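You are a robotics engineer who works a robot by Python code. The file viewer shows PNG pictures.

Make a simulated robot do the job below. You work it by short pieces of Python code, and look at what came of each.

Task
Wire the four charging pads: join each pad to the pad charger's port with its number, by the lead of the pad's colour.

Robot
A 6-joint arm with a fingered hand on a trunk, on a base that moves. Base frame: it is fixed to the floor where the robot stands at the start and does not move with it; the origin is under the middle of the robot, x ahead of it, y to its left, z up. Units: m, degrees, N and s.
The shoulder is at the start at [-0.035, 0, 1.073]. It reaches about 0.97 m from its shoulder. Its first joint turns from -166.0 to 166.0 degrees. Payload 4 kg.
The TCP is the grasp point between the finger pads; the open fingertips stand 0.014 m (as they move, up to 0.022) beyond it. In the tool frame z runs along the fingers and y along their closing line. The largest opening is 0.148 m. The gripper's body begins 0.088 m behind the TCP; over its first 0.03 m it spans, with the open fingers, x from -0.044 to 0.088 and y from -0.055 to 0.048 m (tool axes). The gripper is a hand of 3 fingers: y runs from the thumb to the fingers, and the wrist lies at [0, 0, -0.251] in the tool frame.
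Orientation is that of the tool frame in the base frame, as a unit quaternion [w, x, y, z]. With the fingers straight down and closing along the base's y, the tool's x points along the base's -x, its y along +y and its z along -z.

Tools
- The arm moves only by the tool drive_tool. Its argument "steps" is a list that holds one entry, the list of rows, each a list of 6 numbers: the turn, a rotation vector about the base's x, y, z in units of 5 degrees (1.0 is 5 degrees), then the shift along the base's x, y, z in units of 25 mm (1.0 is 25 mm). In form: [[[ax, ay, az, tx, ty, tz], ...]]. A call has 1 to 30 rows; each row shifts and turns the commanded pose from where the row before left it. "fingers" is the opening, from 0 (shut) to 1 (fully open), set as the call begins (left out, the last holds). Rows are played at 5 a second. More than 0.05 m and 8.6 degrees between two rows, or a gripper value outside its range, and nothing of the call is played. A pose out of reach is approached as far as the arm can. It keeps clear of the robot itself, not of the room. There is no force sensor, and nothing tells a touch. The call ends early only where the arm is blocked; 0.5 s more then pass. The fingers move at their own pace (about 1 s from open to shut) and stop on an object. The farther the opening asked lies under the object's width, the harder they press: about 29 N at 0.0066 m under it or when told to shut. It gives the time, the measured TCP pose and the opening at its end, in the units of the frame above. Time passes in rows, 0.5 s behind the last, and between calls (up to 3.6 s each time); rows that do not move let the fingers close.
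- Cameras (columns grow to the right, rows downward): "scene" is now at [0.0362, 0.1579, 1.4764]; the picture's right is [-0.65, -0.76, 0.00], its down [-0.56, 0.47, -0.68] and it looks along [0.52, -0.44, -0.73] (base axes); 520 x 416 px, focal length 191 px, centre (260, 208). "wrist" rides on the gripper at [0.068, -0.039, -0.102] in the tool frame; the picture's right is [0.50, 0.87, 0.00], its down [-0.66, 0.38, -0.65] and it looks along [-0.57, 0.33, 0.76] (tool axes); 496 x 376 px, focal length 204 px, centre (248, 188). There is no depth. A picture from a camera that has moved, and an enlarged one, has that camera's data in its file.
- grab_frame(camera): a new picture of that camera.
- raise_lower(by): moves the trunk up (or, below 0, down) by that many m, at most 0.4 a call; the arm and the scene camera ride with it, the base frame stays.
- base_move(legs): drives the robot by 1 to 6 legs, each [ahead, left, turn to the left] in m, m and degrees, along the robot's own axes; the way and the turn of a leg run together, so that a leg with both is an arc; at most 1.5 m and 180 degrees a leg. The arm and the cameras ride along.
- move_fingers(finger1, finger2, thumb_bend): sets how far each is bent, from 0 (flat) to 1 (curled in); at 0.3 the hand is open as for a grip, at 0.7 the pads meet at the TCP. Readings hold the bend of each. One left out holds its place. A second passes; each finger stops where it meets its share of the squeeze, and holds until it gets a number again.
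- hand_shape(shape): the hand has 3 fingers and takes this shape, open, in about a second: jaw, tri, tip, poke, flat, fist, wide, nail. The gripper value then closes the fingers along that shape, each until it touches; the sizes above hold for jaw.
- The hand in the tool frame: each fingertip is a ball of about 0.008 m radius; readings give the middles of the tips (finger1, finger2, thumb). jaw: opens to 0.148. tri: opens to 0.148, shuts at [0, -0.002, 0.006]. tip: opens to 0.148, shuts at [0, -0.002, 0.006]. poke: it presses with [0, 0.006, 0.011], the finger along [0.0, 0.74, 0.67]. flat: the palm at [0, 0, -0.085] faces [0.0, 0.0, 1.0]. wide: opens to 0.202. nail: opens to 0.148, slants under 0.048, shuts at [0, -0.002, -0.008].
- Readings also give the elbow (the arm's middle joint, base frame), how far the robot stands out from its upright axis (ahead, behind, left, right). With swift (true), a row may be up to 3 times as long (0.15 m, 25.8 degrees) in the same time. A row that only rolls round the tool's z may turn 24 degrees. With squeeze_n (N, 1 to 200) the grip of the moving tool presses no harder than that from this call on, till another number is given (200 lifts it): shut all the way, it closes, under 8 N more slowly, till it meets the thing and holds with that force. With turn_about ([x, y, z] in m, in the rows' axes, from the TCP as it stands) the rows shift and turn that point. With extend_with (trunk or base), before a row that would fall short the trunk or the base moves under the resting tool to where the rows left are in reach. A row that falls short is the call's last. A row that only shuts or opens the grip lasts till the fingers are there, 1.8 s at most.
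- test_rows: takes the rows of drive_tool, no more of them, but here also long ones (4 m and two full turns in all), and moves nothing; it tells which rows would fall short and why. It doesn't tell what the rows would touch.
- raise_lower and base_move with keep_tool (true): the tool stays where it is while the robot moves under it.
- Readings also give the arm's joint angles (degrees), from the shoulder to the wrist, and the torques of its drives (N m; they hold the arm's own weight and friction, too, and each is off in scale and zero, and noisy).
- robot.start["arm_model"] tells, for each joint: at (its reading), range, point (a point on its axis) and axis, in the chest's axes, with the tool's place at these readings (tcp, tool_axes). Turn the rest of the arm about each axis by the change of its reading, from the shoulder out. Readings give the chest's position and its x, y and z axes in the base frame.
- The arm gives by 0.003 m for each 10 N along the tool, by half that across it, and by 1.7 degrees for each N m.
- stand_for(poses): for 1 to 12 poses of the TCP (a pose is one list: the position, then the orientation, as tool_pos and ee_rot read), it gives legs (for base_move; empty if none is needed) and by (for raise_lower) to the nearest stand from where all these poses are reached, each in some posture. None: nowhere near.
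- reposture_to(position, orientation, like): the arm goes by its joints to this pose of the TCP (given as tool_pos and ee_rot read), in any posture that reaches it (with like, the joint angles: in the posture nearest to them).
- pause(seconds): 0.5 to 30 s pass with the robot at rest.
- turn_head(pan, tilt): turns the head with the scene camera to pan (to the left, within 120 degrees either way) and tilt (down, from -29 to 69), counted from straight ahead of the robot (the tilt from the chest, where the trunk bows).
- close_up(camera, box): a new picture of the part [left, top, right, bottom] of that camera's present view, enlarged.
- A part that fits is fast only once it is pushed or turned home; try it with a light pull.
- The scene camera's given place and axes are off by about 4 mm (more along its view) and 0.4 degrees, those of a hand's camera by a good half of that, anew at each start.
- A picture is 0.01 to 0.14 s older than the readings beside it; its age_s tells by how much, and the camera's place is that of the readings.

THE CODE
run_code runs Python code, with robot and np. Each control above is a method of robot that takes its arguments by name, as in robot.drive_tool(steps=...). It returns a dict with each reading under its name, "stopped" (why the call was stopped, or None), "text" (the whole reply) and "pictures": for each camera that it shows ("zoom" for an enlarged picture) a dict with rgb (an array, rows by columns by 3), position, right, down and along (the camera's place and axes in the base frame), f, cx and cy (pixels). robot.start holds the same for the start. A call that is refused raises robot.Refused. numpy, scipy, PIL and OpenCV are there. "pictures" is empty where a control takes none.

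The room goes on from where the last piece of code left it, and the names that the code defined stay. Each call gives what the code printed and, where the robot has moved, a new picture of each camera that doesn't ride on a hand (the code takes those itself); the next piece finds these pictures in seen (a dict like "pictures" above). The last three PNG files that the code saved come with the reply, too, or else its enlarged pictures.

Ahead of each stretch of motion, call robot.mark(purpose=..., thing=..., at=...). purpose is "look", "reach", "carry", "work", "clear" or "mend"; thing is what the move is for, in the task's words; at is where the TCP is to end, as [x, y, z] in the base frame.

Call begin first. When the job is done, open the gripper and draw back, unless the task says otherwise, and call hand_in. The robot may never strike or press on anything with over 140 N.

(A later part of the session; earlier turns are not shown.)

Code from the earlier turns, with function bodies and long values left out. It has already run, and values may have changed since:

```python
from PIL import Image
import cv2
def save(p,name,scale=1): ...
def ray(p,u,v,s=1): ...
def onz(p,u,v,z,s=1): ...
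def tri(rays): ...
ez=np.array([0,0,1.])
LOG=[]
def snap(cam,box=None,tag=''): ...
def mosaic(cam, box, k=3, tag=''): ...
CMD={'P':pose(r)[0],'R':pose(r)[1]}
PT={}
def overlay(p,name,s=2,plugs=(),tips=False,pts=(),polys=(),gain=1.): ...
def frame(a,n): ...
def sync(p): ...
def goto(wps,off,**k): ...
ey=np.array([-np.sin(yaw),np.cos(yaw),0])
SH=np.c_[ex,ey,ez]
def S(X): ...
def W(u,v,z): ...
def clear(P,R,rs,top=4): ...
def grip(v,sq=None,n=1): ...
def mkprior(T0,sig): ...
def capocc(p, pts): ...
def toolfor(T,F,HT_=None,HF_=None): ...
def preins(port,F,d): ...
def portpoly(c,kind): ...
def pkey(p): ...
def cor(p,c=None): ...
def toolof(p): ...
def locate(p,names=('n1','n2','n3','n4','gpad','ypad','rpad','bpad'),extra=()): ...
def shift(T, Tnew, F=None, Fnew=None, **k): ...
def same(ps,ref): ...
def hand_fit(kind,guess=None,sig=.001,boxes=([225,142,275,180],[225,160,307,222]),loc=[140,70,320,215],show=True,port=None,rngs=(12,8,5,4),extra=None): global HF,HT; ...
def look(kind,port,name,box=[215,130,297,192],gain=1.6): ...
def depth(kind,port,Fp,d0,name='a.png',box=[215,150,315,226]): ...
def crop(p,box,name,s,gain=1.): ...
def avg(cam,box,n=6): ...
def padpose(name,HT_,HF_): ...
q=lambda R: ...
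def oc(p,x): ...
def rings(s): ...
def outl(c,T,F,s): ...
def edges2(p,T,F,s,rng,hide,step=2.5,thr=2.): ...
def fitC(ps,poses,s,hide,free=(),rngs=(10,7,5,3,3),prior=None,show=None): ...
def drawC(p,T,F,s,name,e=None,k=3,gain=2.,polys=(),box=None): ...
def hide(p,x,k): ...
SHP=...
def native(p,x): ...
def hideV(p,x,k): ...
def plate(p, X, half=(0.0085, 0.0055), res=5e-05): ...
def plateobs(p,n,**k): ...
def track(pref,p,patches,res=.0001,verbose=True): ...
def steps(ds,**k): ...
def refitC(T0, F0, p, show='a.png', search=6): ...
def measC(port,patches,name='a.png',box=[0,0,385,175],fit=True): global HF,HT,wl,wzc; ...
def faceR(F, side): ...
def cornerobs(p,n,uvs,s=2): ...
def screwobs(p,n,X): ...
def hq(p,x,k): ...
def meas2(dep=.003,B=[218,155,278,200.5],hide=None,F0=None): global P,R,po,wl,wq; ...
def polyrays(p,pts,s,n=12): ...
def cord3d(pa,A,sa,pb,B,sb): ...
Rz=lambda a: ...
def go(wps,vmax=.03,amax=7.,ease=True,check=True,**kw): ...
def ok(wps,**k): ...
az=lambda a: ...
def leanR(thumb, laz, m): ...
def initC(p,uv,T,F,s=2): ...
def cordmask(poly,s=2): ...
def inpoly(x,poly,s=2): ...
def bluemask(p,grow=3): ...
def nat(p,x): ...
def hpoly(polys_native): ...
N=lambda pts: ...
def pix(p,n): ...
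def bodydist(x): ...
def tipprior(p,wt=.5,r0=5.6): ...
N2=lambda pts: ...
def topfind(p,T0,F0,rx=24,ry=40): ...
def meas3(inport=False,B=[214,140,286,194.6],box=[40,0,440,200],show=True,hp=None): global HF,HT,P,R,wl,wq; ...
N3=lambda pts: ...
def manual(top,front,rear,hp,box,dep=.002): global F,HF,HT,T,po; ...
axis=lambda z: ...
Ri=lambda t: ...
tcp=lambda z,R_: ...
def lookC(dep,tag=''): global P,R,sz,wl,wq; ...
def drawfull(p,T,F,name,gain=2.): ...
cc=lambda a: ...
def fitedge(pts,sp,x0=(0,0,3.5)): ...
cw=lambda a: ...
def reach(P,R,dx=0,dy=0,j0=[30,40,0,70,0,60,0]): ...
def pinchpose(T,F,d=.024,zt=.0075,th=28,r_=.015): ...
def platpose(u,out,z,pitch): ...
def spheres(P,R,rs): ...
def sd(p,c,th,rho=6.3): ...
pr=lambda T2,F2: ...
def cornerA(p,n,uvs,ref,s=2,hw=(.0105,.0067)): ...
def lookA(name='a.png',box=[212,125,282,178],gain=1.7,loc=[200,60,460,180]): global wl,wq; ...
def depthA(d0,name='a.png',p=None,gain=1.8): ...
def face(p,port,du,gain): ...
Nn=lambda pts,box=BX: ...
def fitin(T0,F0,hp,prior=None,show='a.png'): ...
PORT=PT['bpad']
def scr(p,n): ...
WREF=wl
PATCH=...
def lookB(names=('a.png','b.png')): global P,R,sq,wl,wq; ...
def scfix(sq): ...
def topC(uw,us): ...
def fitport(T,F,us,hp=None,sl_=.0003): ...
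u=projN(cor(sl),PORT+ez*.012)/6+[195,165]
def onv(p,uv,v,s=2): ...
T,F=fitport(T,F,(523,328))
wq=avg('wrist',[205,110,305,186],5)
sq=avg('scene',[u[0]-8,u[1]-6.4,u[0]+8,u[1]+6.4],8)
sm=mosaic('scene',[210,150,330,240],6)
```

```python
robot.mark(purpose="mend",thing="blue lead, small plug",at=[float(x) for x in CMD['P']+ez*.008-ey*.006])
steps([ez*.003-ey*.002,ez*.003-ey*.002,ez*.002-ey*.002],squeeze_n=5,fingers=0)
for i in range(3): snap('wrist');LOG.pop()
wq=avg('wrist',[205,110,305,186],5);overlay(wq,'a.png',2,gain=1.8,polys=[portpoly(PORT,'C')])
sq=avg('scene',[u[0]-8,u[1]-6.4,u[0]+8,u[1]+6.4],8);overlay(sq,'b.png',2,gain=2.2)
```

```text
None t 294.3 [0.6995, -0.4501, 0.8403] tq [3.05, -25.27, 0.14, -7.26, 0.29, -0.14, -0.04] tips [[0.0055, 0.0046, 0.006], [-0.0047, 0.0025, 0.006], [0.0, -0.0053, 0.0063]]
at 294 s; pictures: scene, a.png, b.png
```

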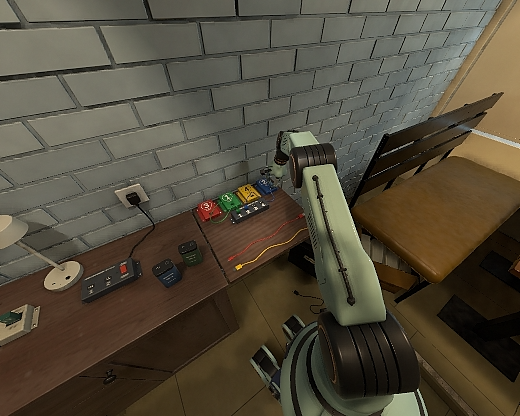

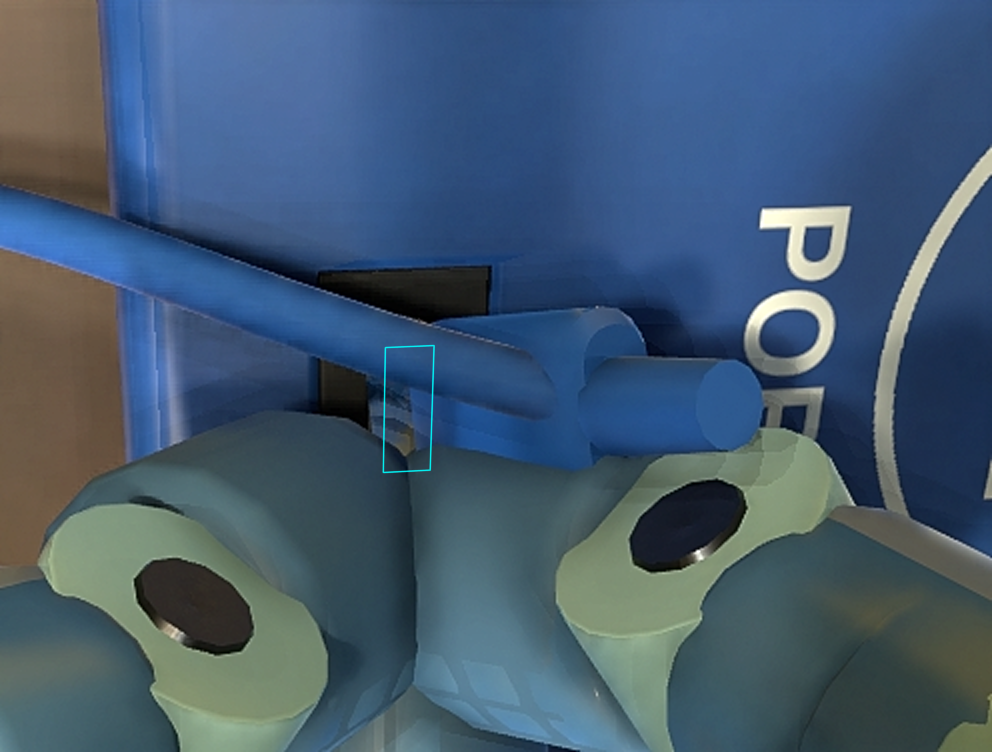

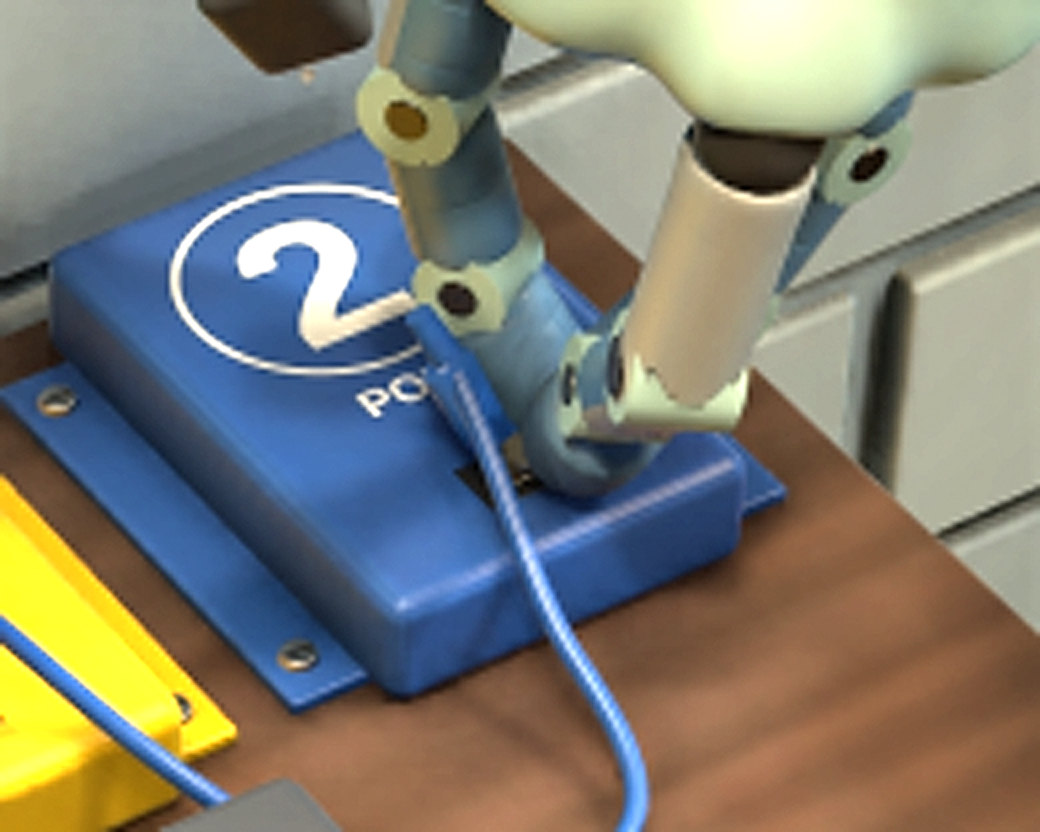

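```python
wl=mosaic('wrist',[130,20,400,200],5,'loc');same([wq],wl);track(WREF,wl,PATCH);P,R=toolof(wl);scfix(sq)
X,e=tri([ray(cor(wq),729,404,2),ray(cor(sq),418,313,2)]);print(S(X-PORT)*1000,e)
wp=avg('wrist',[232,132,287,173.7],10);same([wp],wl)
im=(np.clip(wp['rgb']/255.,0,1)**.6*255*1.5).clip(0,255).astype(np.uint8);Image.fromarray(cv2.resize(im,None,fx=2,fy=2,interpolation=cv2.INTER_CUBIC)).save('a.png')
im=(np.clip(sq['rgb'][130:290,170:330]/255.,0,1)**.6*255*1.5).clip(0,255).astype(np.uint8);Image.fromarray(cv2.resize(im,None,fx=6,fy=6,interpolation=cv2.INTER_CUBIC)).save('b.png')
last=None
for i,p in enumerate(LOG):
    if 't' not in p or 'R' not in p: continue
    if last is not None and abs(p['t']-last)<.01: continue
    last=p['t']
    if 160<p['t']<207:
        R_=SH.T@p['R'];print(i,p['t'],(S(p['P']+p['R']@p['tips'].mean(0)-PT['gpad'])*1000).round(1),'z',R_[:,2].round(2),'thumb',(-R_[:,1]).round(2),'tips',(p['tips']*1000).round(1).tolist())
```

```text
located by ['bs1', 'bs2', 'port', 'two', 'ys2'] shift mm [ 0.27 -0.46  1.07] [-0.06  0.13 -0.02] res [-0.03 -0.13 -0.14  0.04  0.17  0.07  0.06  0.06 -0.03 -0.02]
located by ['bs1', 'bs2', 'port', 'two', 'ys2'] shift mm [ 0.24 -0.47  1.06] [-0.05  0.12 -0.02] res [-0.03 -0.12 -0.13  0.03  0.15  0.07  0.06  0.05 -0.02 -0.02]
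[('bs1', 0.97), ('bs2', 0.97), ('port', 0.94), ('two', 0.98), ('ys2', 0.95)]
located by ['s', 's', 's'] shift mm [ 0.17 -0.02 -0.32] [-0.02  0.02  0.03] res [ 0.01  0.02  0.07  0.01 -0.08 -0.02]
[11.903  12.0101 29.9022] [9.656228586406499e-05, 9.656228586404212e-05]
302 160.7 [ 4.5 55.6 41.7] z [ 0.  0. -1.] thumb [-0.5  -0.87 -0.  ] tips [[4.2, 5.8, 9.3], [-12.0, 6.9, 7.6], [-0.2, -3.9, 8.4]]
305 166.2 [-281.3   11.4   28.8] z [ 0.  0. -1.] thumb [-0.71  0.71  0.  ] tips [[4.1, 3.0, 9.0], [-12.2, 7.7, 6.5], [-0.2, -4.9, 7.9]]
310 170.1 [-315.     9.1   35.1] z [-0.  0. -1.] thumb [-0.89  0.45  0.  ] tips [[16.0, 9.2, 6.8], [-15.6, 8.6, 6.0], [0.1, -18.8, 6.1]]
315 173.6 [-350.9    9.6   -9.7] z [ 0.03 -0.08 -1.  ] thumb [ 0.63  0.77 -0.04] tips [[16.0, 9.2, 6.8], [-15.6, 8.6, 6.0], [0.1, -18.8, 6.1]]
317 174.8 [-349.8    8.6  -32.9] z [ 0.03 -0.08 -1.  ] thumb [ 0.63  0.77 -0.04] tips [[16.0, 9.2, 6.8], [-15.6, 8.6, 6.0], [0.1, -18.8, 6.1]]
319 176.3 [-350.     7.3  -32.9] z [ 0.03 -0.08 -1.  ] thumb [ 0.63  0.77 -0.04] tips [[7.3, 6.3, 5.6], [-5.9, 3.5, 5.3], [0.2, -6.9, 5.7]]
324 178.1 [-349.8    8.6  -35.7] z [ 0.03 -0.08 -1.  ] thumb [ 0.63  0.77 -0.04] tips [[14.3, 8.3, 6.0], [-14.2, 7.9, 4.7], [-0.1, -16.3, 6.7]]
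326 179.1 [-347.2   12.   -34.4] z [ 0.03 -0.08 -1.  ] thumb [ 0.37  0.93 -0.06] tips [[14.3, 8.3, 6.0], [-14.2, 7.9, 4.7], [-0.1, -16.3, 6.7]]
327 180.7 [-346.5    9.4  -32.4] z [ 0.03 -0.08 -1.  ] thumb [ 0.37  0.93 -0.06] tips [[9.6, 6.4, 7.7], [-10.3, 6.5, 5.4], [0.3, -8.3, 5.8]]
330 184.9 [ 1.2  0.  28.4] z [ 0.01  0.08 -1.  ] thumb [-0.94  0.33  0.02] tips [[6.4, 7.4, 6.0], [-6.8, 4.8, 4.1], [0.2, -7.0, 6.4]]
336 185.7 [ 3.6 -3.9 16.9] z [-0.01  0.09 -1.  ] thumb [-0.92  0.4   0.04] tips [[6.4, 7.4, 6.0], [-6.8, 4.8, 4.1], [0.2, -7.0, 6.4]]
339 186.4 [ 3.2 -4.4 13.5] z [-0.01  0.09 -1.  ] thumb [-0.92  0.4   0.04] tips [[6.4, 7.4, 6.0], [-6.8, 4.8, 4.1], [0.2, -7.0, 6.4]]
342 187.5 [ 2.4 -3.7 14.1] z [-0.01  0.09 -1.  ] thumb [-0.92  0.4   0.04] tips [[6.2, 7.0, 5.2], [-6.8, 4.8, 4.1], [0.2, -7.0, 6.4]]
345 188.7 [ 1.3 -3.9 12.3] z [-0.    0.09 -1.  ] thumb [-0.92  0.4   0.04] tips [[3.8, 7.2, 4.9], [-4.3, 2.1, 3.4], [-0.1, -6.7, 5.9]]
348 189.8 [ 3.  -6.5  9.4] z [-0.01  0.09 -1.  ] thumb [-0.92  0.4   0.04] tips [[3.2, 10.9, 6.0], [-11.0, 4.6, 5.0], [-0.3, -3.3, 3.7]]
352 191.7 [ 1.4 -8.1  9.2] z [ 0.15  0.02 -0.99] thumb [-0.93  0.35 -0.13] tips [[1.9, 13.4, 5.5], [-10.0, 5.5, 4.7], [0.1, -2.7, 1.7]]
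355 192.7 [ 1.7 -3.  10.2] z [-0.  0. -1.] thumb [-0.92  0.39  0.  ] tips [[6.2, 7.3, 6.9], [-4.9, 2.1, 6.1], [0.5, -9.0, 5.2]]
358 193.9 [ 1.3 -4.2  9.3] z [-0.    0.11 -0.99] thumb [-0.92  0.38  0.05] tips [[6.2, 7.3, 6.9], [-4.9, 2.1, 6.1], [0.5, -9.0, 5.2]]
361 195.8 [-1.2  2.7 26.2] z [-0.  0. -1.] thumb [-0.64  0.77  0.  ] tips [[12.1, 7.2, 5.9], [-12.4, 7.1, 6.3], [-0.1, -14.9, 6.8]]
364 198.7 [-0.9  9.3 24.8] z [ 0.02 -0.27 -0.96] thumb [-0.56  0.8  -0.24] tips [[6.3, 2.1, 6.2], [-7.6, 2.6, 6.3], [-0.5, -7.9, 5.4]]
369 200.4 [-0.6  1.4 26.1] z [-0.02  0.   -1.  ] thumb [-0.56  0.83  0.01] tips [[6.3, 2.1, 6.2], [-7.6, 2.6, 6.3], [-0.1, -8.1, 6.0]]
374 201.6 [-0.6 -0.  24.1] z [-0.02  0.   -1.  ] thumb [-0.56  0.83  0.01] tips [[6.3, 2.1, 6.2], [-7.6, 2.6, 6.3], [0.2, -8.5, 5.2]]
379 202.5 [ 2.3 -1.  21.5] z [-0.02  0.   -1.  ] thumb [-0.56  0.83  0.01] tips [[5.3, 2.2, 4.8], [-5.6, 3.4, 6.0], [-0.1, -7.6, 5.2]]
384 203.1 [ 2.3 -1.7 22. ] z [-0.02  0.   -1.  ] thumb [-0.56  0.83  0.01] tips [[5.3, 2.2, 4.8], [-5.6, 3.4, 6.0], [-0.1, -7.6, 5.2]]
389 205.0 [ 3.6 -2.8 61.8] z [-0.02  0.   -1.  ] thumb [-0.56  0.83  0.01] tips [[18.9, 11.7, 6.1], [-18.9, 11.4, 6.4], [-0.1, -23.6, 6.0]]
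at 294 s; pictures: a.png, b.png
```

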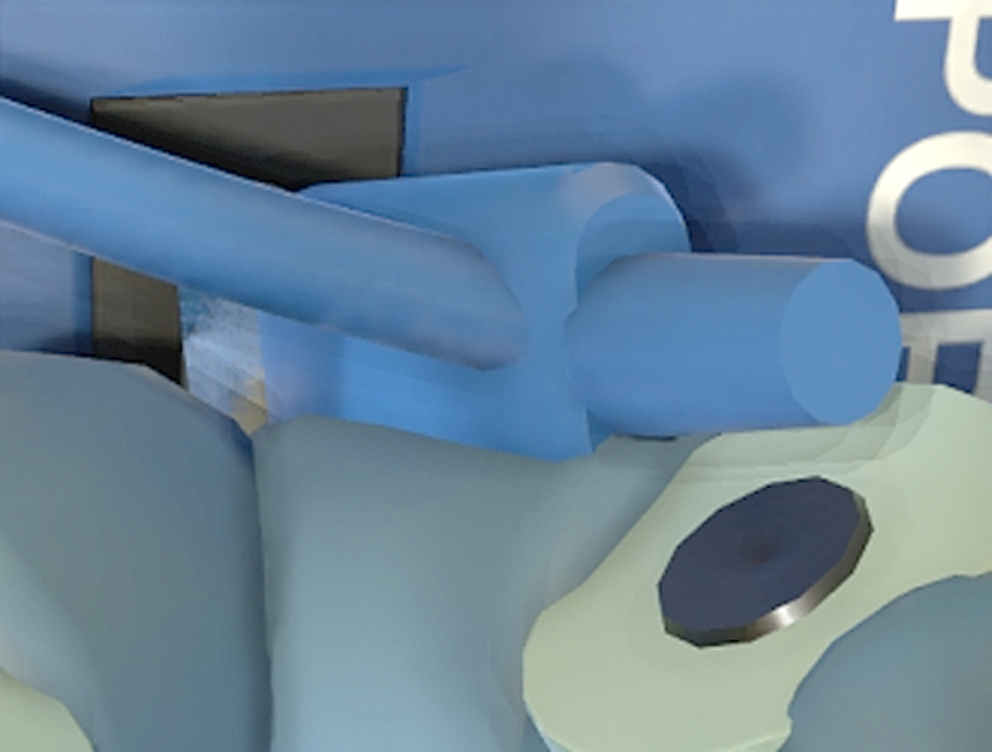

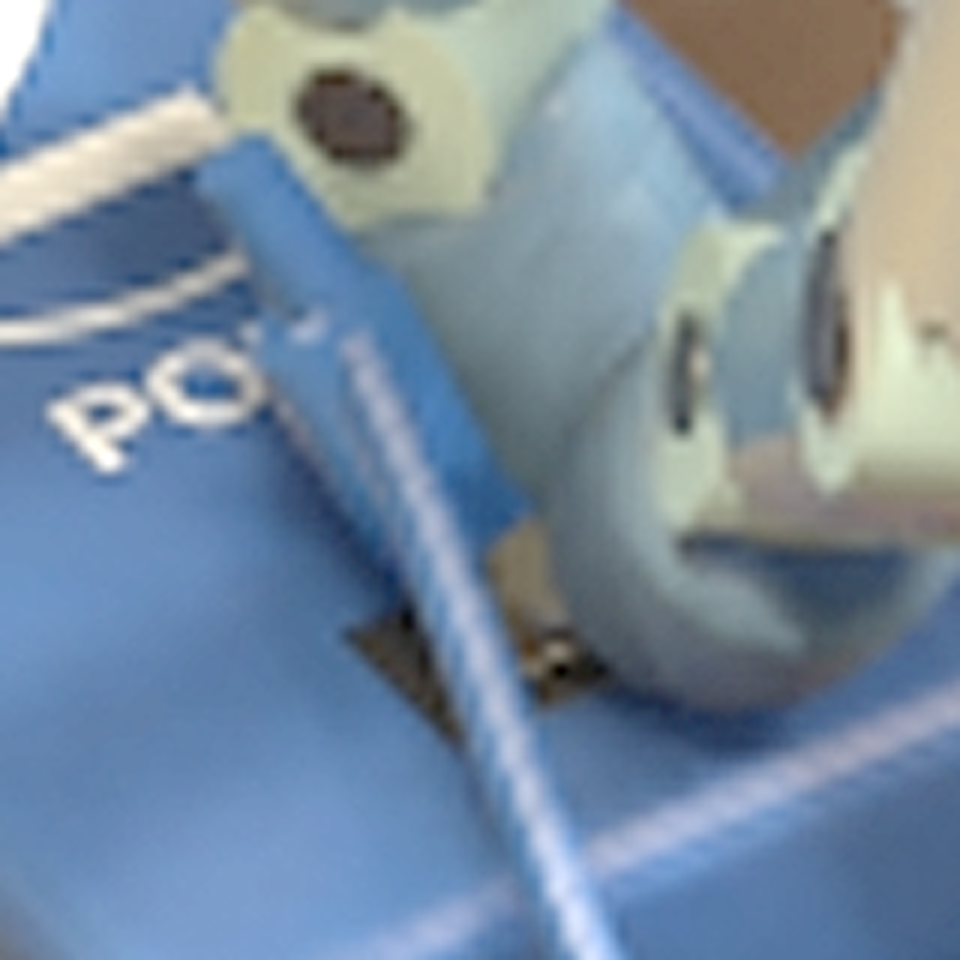

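```python
Rn=leanR(135,270,3);Pc=CMD['P'].copy()
go([(Pc-ey*.007+ez*.006,CMD['R']),(W(S(PORT)[0]+.004,S(PORT)[1]-.006,PORT[2]+.056),Rn)],vmax=.012,amax=6)
for i in range(3): snap('wrist');LOG.pop()
wq=avg('wrist',[205,85,305,161],5);overlay(wq,'a.png',2,gain=1.8,polys=[portpoly(PORT,'C')])
sq=avg('scene',[u[0]-8,u[1]-6.4,u[0]+8,u[1]+6.4],8);overlay(sq,'b.png',2,gain=2.2)
```

```text
rows 5 t 295.8 pos [ 0.7067 -0.4461  0.8802] err mm [-0.4 -1.   0. ] deg [-0.   -0.17  0.1 ] j [32.6, 65.9, 0.0, 23.4, 8.0, 83.7, 19.3] tq [2.95, -25.54, 0.24, -7.83, 0.16, 0.0, -0.06] bend [0.7, 0.71, 0.7] tips [[0.0056, 0.0043, 0.0073], [-0.0047, 0.0025, 0.006], [0.0, -0.0053, 0.0063]]
at 297 s; pictures: scene, a.png, b.png
```

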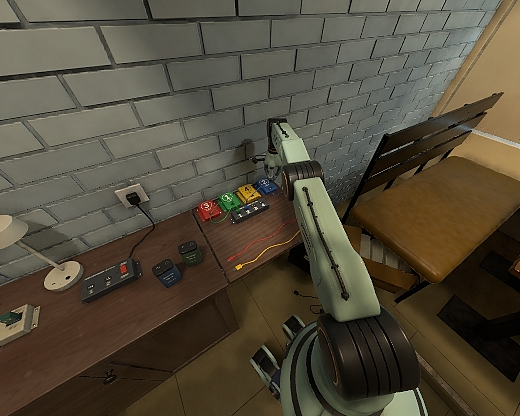

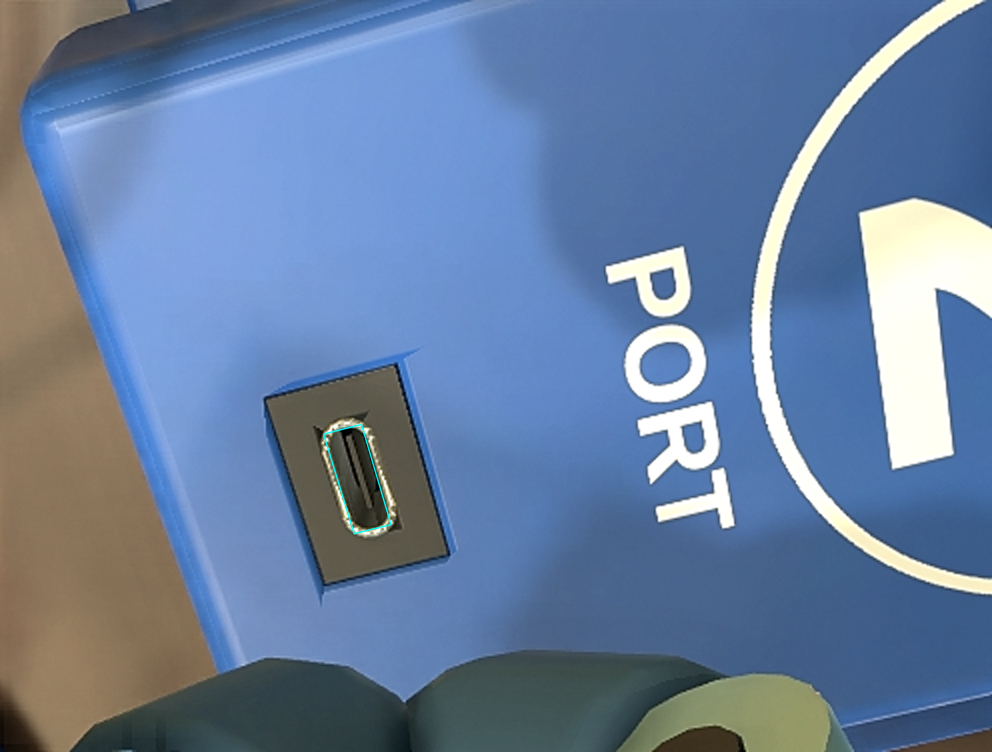

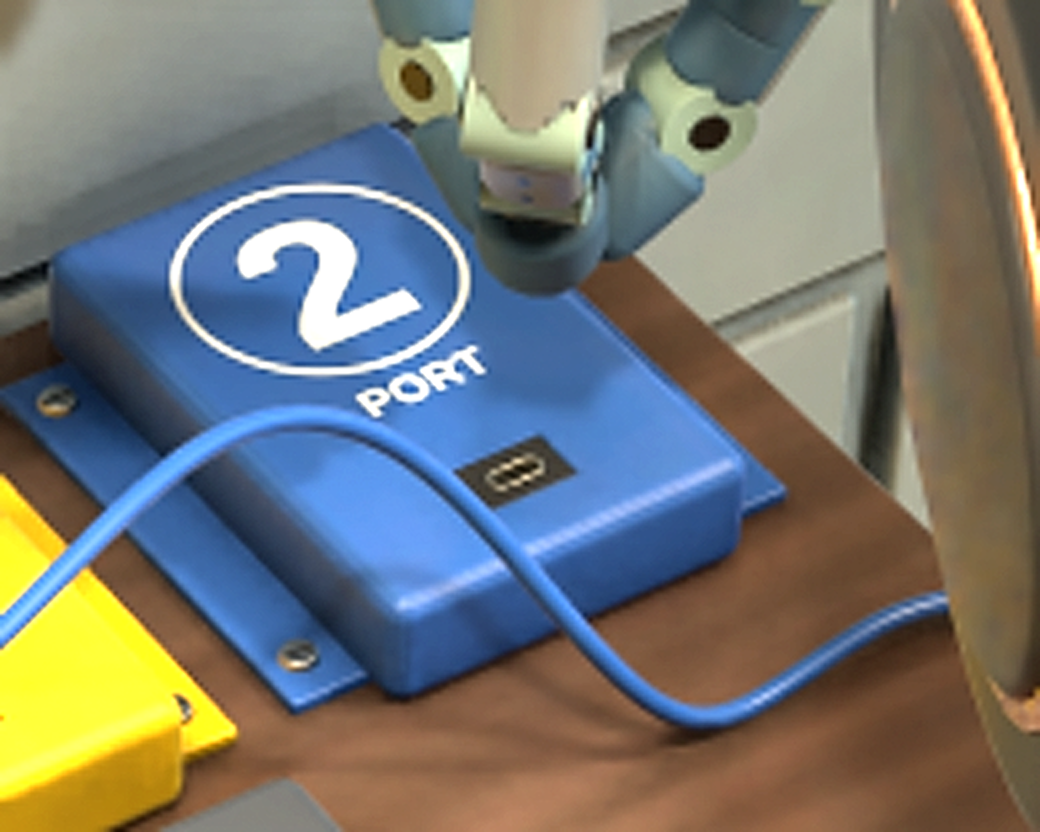

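```python
w=snap('wrist');overlay(w,'a.png',2,gain=1.3)
sm=mosaic('scene',[210,150,330,240],6);save(sm,'b.png',1.4)
```

```text
at 299 s; pictures: a.png, b.png
```

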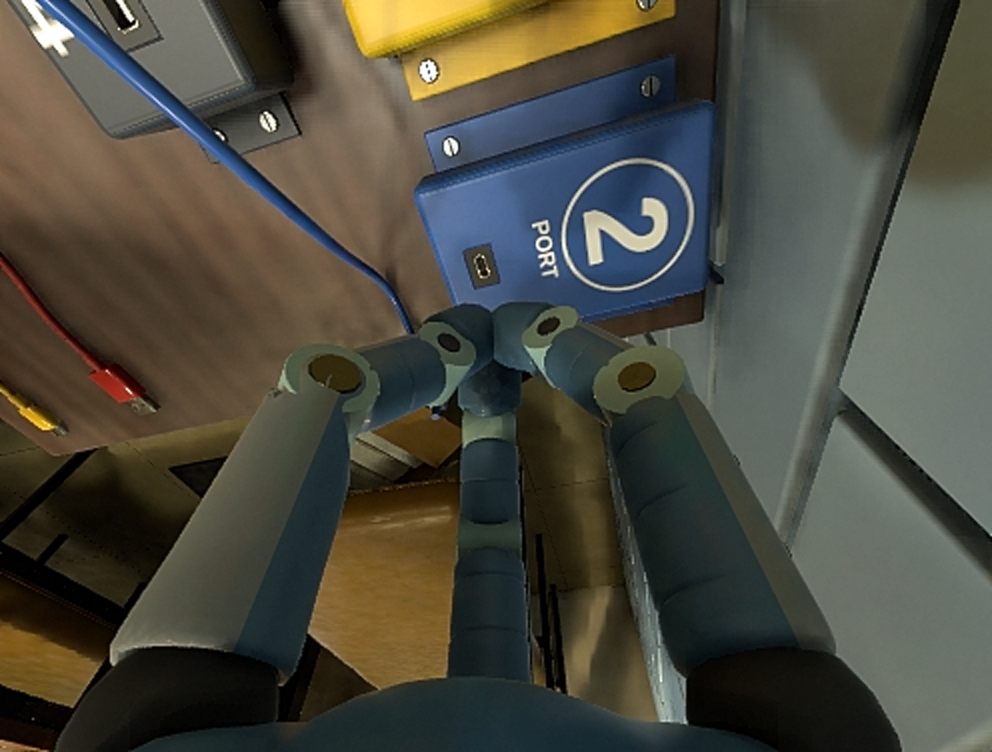

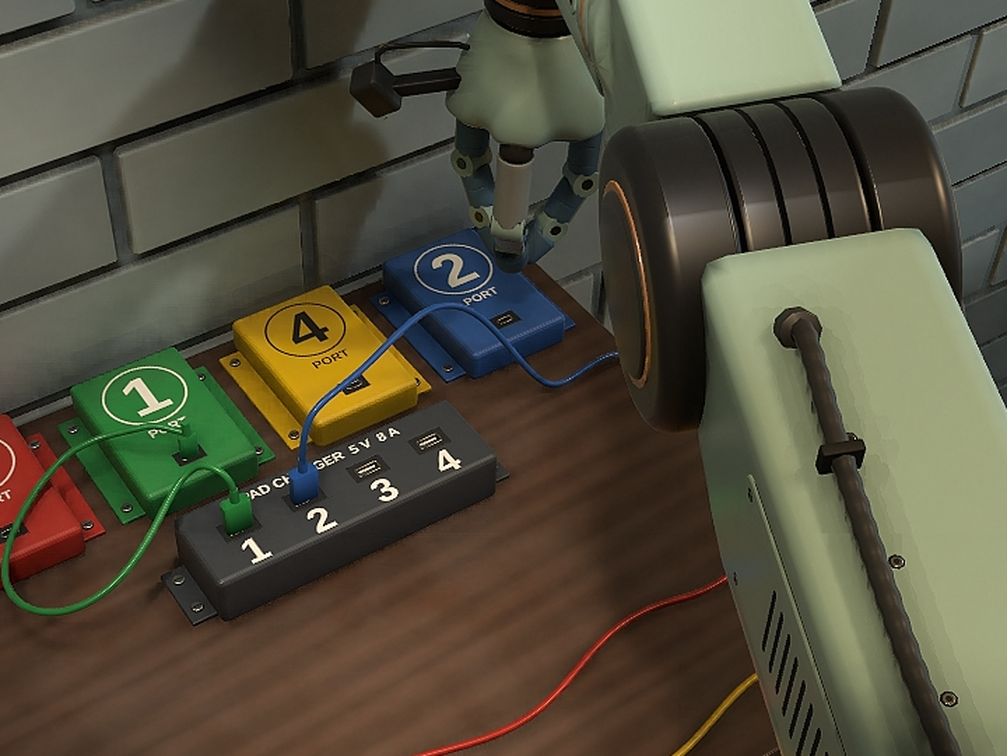

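```python
for z in (.78,.79,.80,.81): print(z,S(onz(cor(w),437,412,z,2)))
print(S(onz(cor(w),388,288,.803,2)))
R1=leanR(150,180,5);P1=W(.70,-.43,.862)
print(reach(P1,R1,j0=[45,65,0,35,10,70,-10]),reach(P1-ez*.08,leanR(150,180,0),j0=[45,65,0,35,10,70,-10]))
robot.mark(purpose="mend",thing="blue lead, small plug",at=[float(x) for x in W(.70,-.43,.785)])
go([(W(.715,-.40,.878),R1),(P1,R1)],vmax=.03,fingers=.14)
for i in range(3): snap('wrist');LOG.pop()
w=snap('wrist');overlay(w,'a.png',2,gain=1.3)
sm=mosaic('scene',[220,150,340,240],6);save(sm,'b.png',1.4)
```

```text
0.78 [ 0.6916 -0.4491  0.78  ]
0.79 [ 0.696  -0.4407  0.79  ]
0.8 [ 0.7004 -0.4323  0.8   ]
0.81 [ 0.7048 -0.4239  0.81  ]
[ 0.7065 -0.348   0.803 ]
([41.0, 54.0, 0.0, 52.0, 10.0, 62.0, -7.0], np.float64(0.0)) ([39.0, 65.0, 0.0, 42.0, 7.0, 65.0, -4.0], np.float64(0.0))
rows 5 t 300.8 pos [ 0.6356 -0.5181  0.8601] err mm [-0.9  1.3 -1.9] deg [ 0.02 -0.22 -0.08] j [40.7, 53.9, 0.0, 53.0, 10.3, 61.6, -6.9] tq [2.96, -24.66, 0.0, -7.23, 0.01, -0.24, 0.05] bend [0.64, 0.65, 0.64] tips [[0.0159, 0.0083, 0.0056], [-0.0162, 0.0092, 0.005], [0.0001, -0.0184, 0.006]]
at 301 s; pictures: scene, a.png, b.png
```

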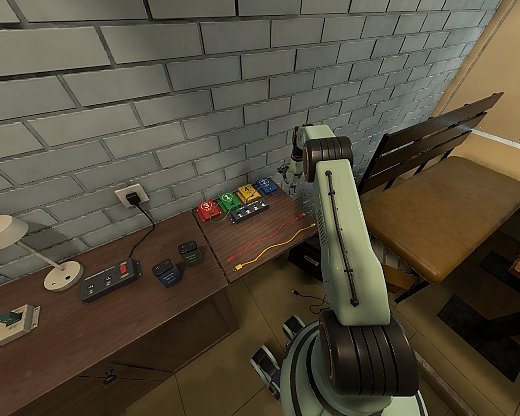

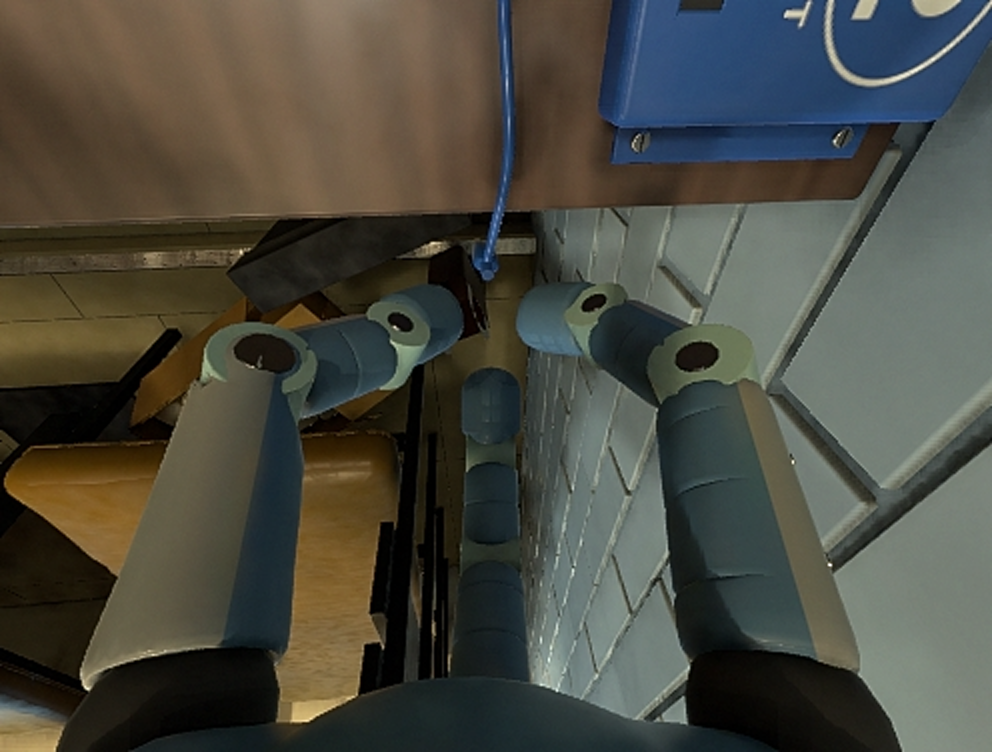

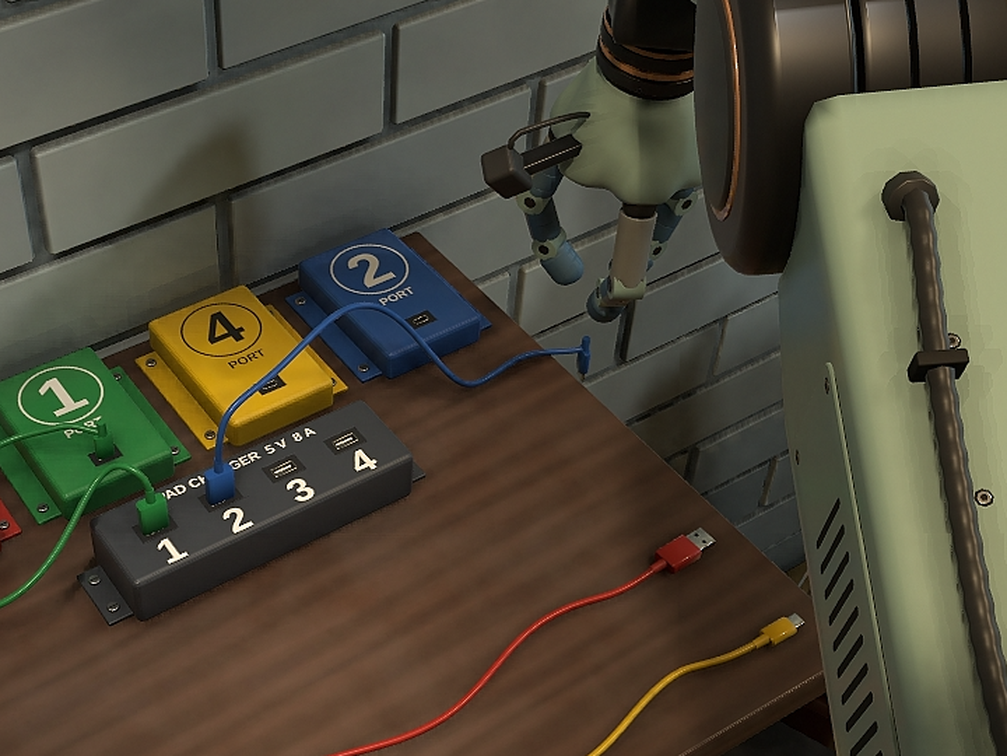

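```python
wq=avg('wrist',[226,117,260,143],8);crop(wq,[0,0,496,376],'a.png',2,1.8)
sq=avg('scene',[278,183,300,200.6],8);crop(sq,[0,0,520,416],'b.png',2,2.2)
sl=mosaic('scene',[195,165,305,235],6,'loc2');same([sq],sl);locate(sl)
```

```text
located by ['n1', 'n2', 'n3', 'n4', 'bpad'] shift mm [ 0.46 -0.42  0.42] [ 0.07  0.   -0.03] res [-0.01  0.01 -0.06 -0.05  0.03  0.    0.07 -0.   -0.03  0.04]
at 301 s; pictures: a.png, b.png
```

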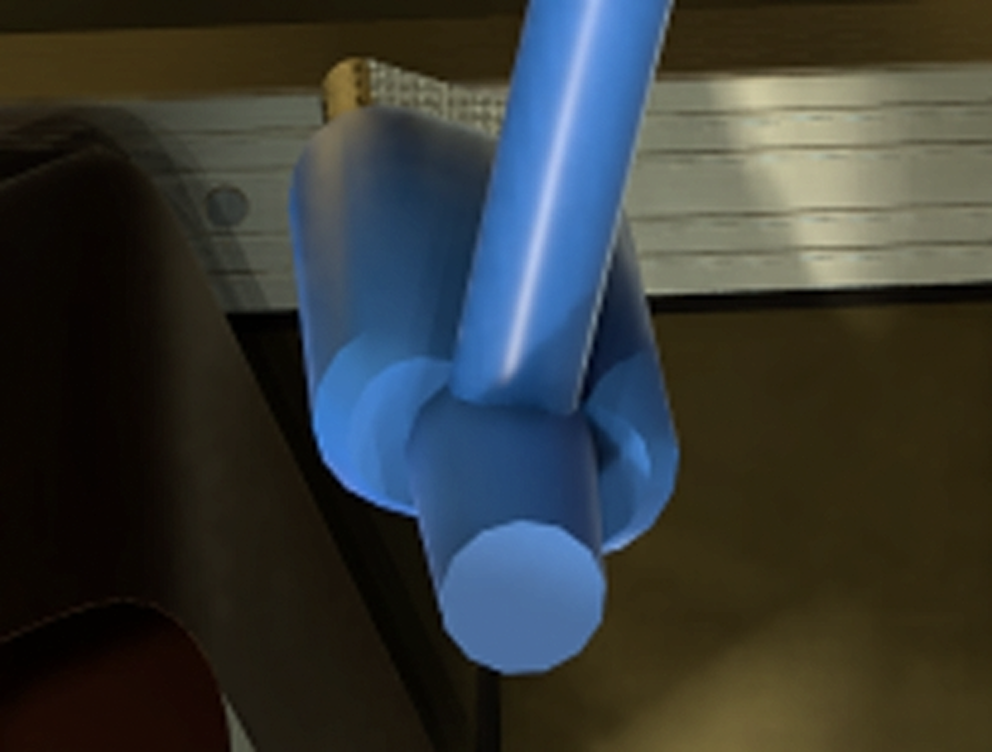

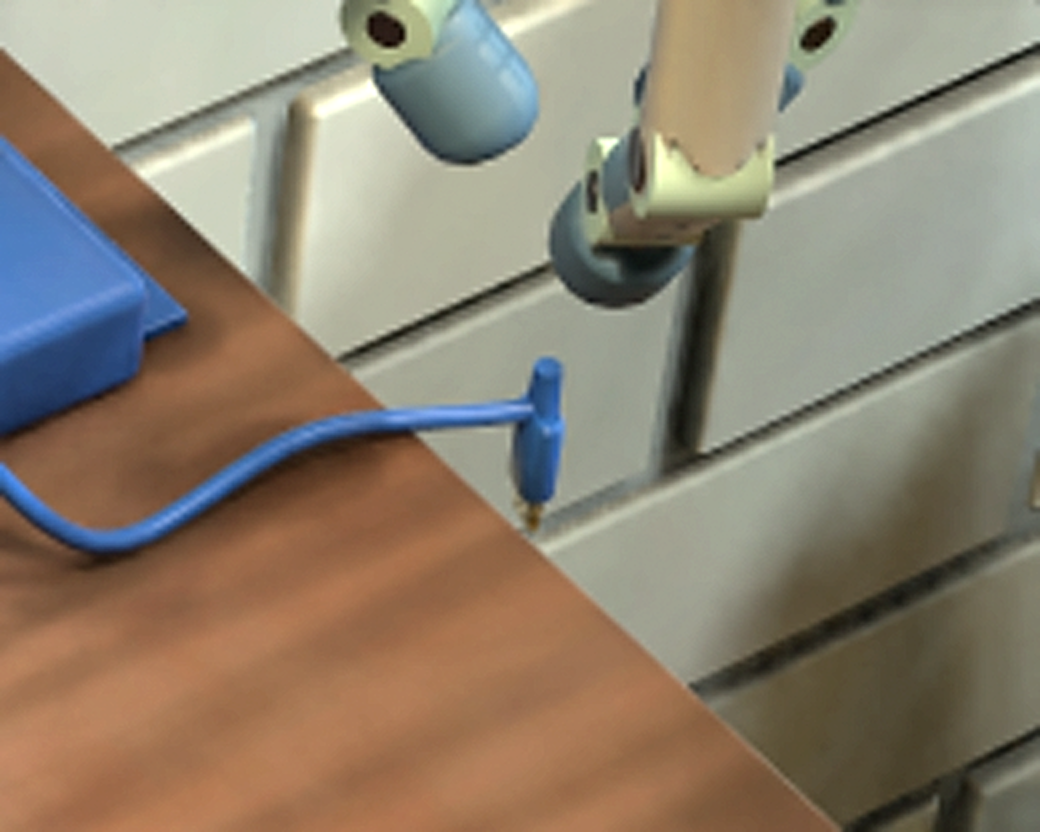

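```python
X,e=tri([ray(cor(wq),523,597,2),ray(cor(sq),547,367,2)]);print(S(X),e)
FC=frame(-ez,az(258));TC=X-ez*.0327
o,d=ray(cor(sq),547,367,2)
hp=[(520,0),(680,0),(585,420),(445,400)]
(po,),_=fitC([wq],[(TC,FC)],SHP,lambda p,x,k:inpoly(x,hp),rngs=(12,8,6,4,3),show=['a.png'],prior=lambda i,T,F:np.tile(np.cross(T-F[:,2]*.0327-o,d)/.0005,4))
TC,FC=po;print(S(TC),(SH.T@FC).round(3),np.degrees(np.arctan2(*S(FC[:,0])[1::-1])));drawC(sq,TC,FC,SHP,'b.png',k=5,gain=2.2)
for th in (142,):
    Rg=leanR(th,270,0);Pg=TC-FC[:,2]*.0288-Rg@(ez*.006);print(S(Pg),clear(Pg,Rg,[.018]*3,3),reach(Pg,Rg,j0=[45,65,0,35,10,70,-10]))
```

```text
[ 0.7018 -0.4292  0.8079] [0.00035629476134388003, 0.00035629476134378196]
med res 0.37 n 503 {}
[ 0.7016 -0.429   0.776 ] [[ 0.942 -0.336 -0.001]
 [-0.336 -0.942  0.004]
 [-0.003 -0.004 -1.   ]] -19.632633332714786
[ 0.7016 -0.4292  0.8108] [(np.float64(5.6), 'cap2', 'shelf'), (np.float64(6.7), 'tip2', 'shelf'), (np.float64(9.6), 'cap0', 'shelf')] ([39.0, 63.0, 0.0, 42.0, 7.0, 67.0, 4.0], np.float64(0.0))
at 301 s; pictures: a.png, b.png
```

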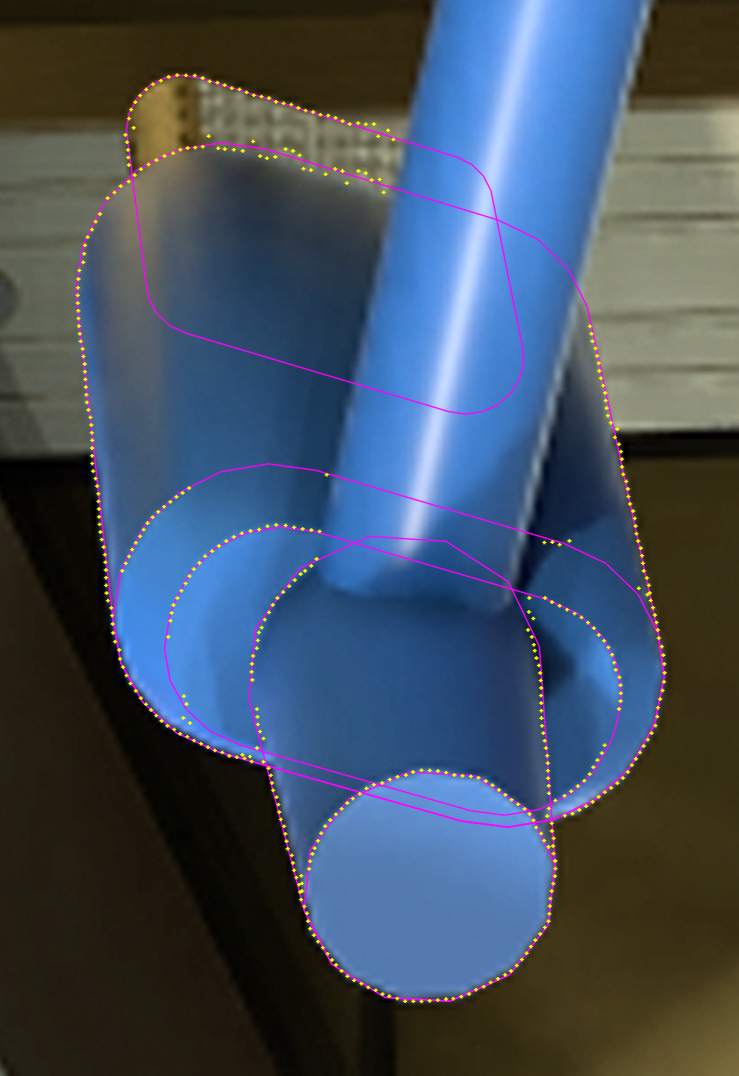

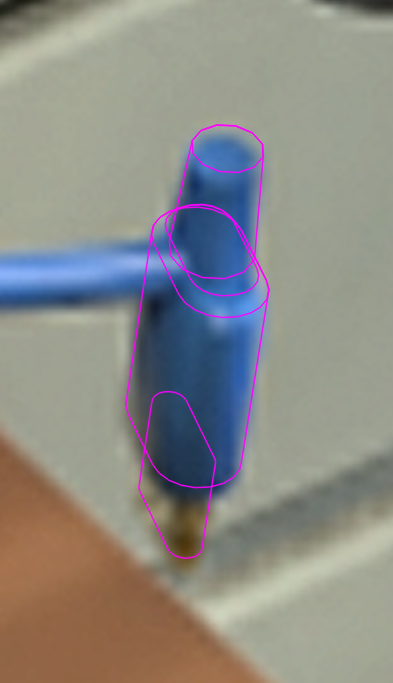

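```python
TC=TC-ez*.0005
off=sync(wq);Rg=leanR(137,270,0);Pg=TC+ez*.0288-Rg@(ez*.006)
goto([(Pg+ez*.015,Rg),(Pg,Rg)],off,vmax=.014,fingers=.1)
for i in range(3): snap('wrist');LOG.pop()
wq=avg('wrist',[212,132,282,185],4);drawfull(wq,TC,FC,'a.png')
sq=avg('scene',[278,183,300,200.6],6);crop(sq,[0,0,520,416],'b.png',2,2.2)
```

```text
rows 4 t 302.1 pos [ 0.6402 -0.5181  0.8118] err mm [ 1.1  0.8 -0.3] deg [-0.22 -0.03  0.2 ] j [39.1, 62.8, 0.0, 42.4, 6.5, 67.2, 9.4] tq [3.84, -25.45, 0.14, -7.03, 0.07, -0.18, -0.06] bend [0.66, 0.66, 0.66] tips [[0.0137, 0.0073, 0.0062], [-0.0128, 0.0082, 0.0057], [0.0002, -0.0149, 0.0064]]
at 302 s; pictures: scene, a.png, b.png
```

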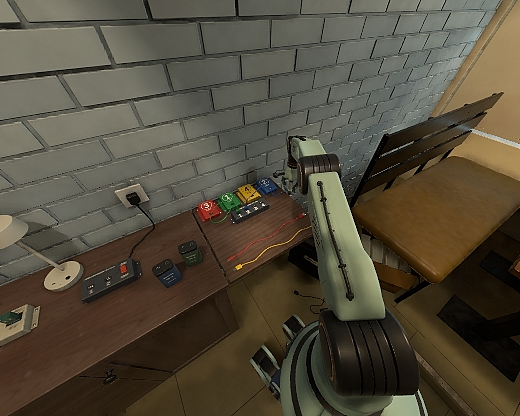

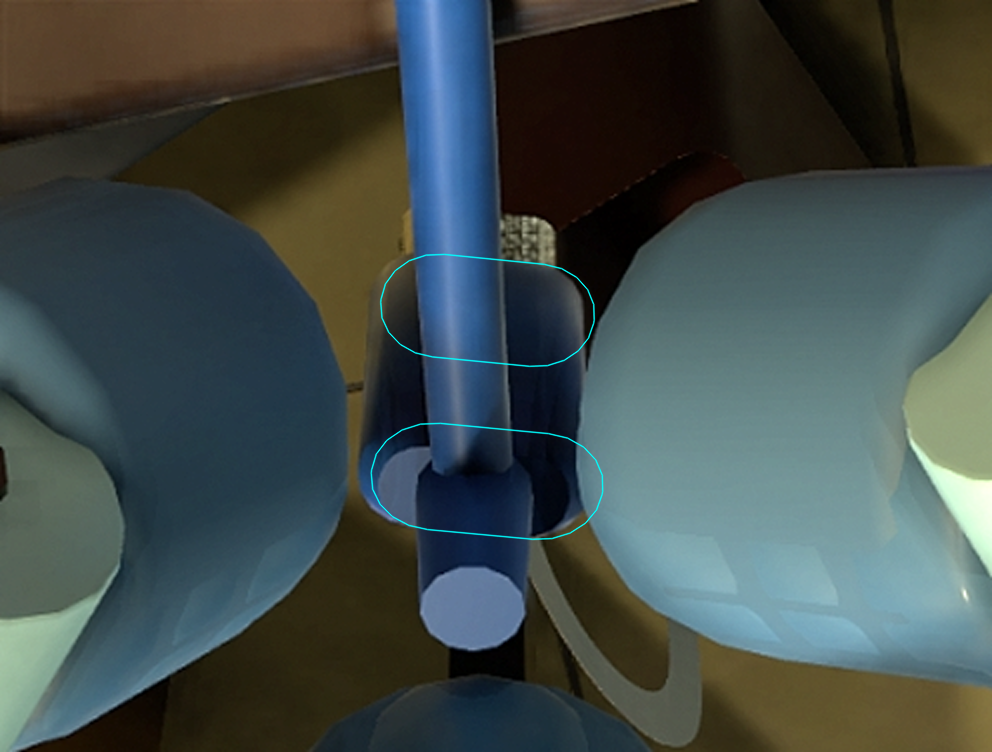

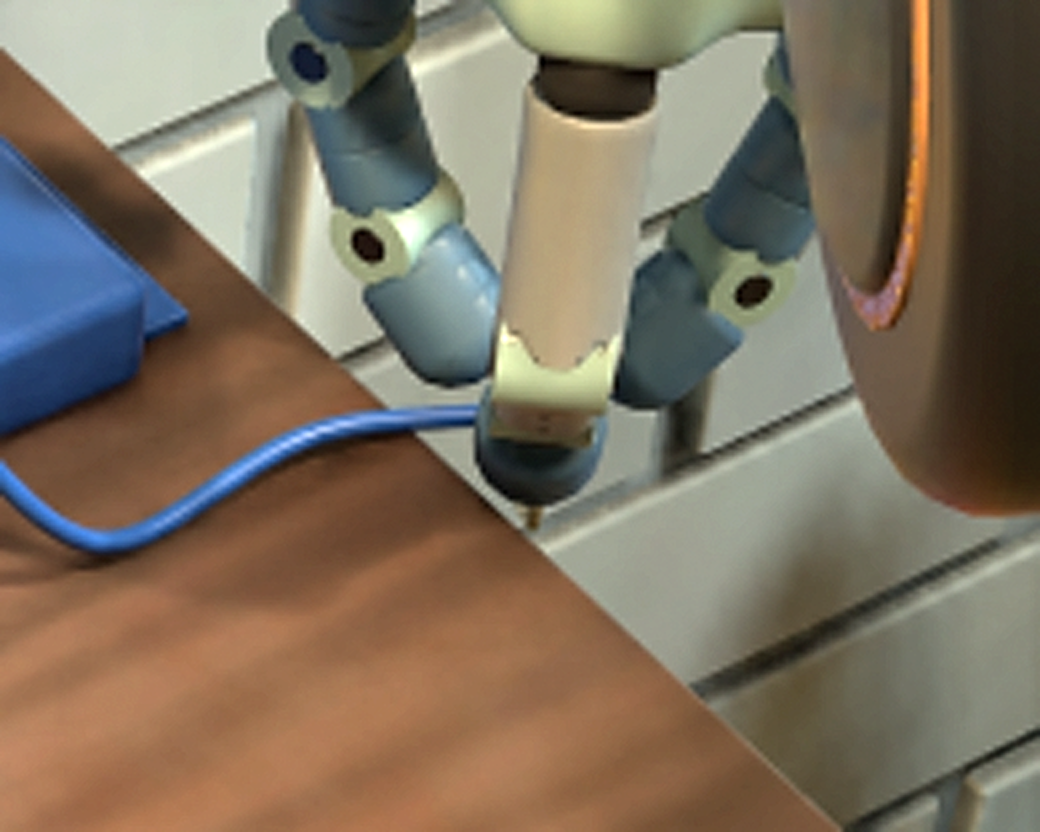

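```python
T0=initC(wq,(472,608),TC,FC);P,R=toolof(wq)
c=P+R@wq['tips'].mean(0);dd=T0+ez*.0288-c;print(S(dd)*1000,R.T@(T0-P)*1000)
steps([dd,np.zeros(3)])
grip(0,4,4)
for i in range(3): snap('wrist');LOG.pop()
wq=avg('wrist',[212,132,282,185],4);overlay(wq,'a.png',2,gain=2.)
sq=avg('scene',[278,183,300,200.6],6);crop(sq,[0,0,520,416],'b.png',2,2.2)
```

```text
[-1.0152 -0.1422 -1.2   ] [-0.383  -0.4856 36.1003]
None t 302.6 [0.6397, -0.5171, 0.8111] tq [3.36, -24.61, 0.04, -7.23, 0.01, -0.06, 0.02] tips [[0.0137, 0.0073, 0.0062], [-0.0128, 0.0082, 0.0057], [0.0002, -0.0149, 0.0064]]
None t 304.3 pos [0.6397, -0.5171, 0.8109] width 0.0 bend [0.7, 0.7, 0.7] tips [[0.0053, 0.0033, 0.0054], [-0.0052, 0.0032, 0.006], [0.0, -0.0059, 0.0059]] tq [3.22, -25.23, 0.47, -7.14, 0.03, -0.08, -0.01]
at 305 s; pictures: scene, a.png, b.png
```

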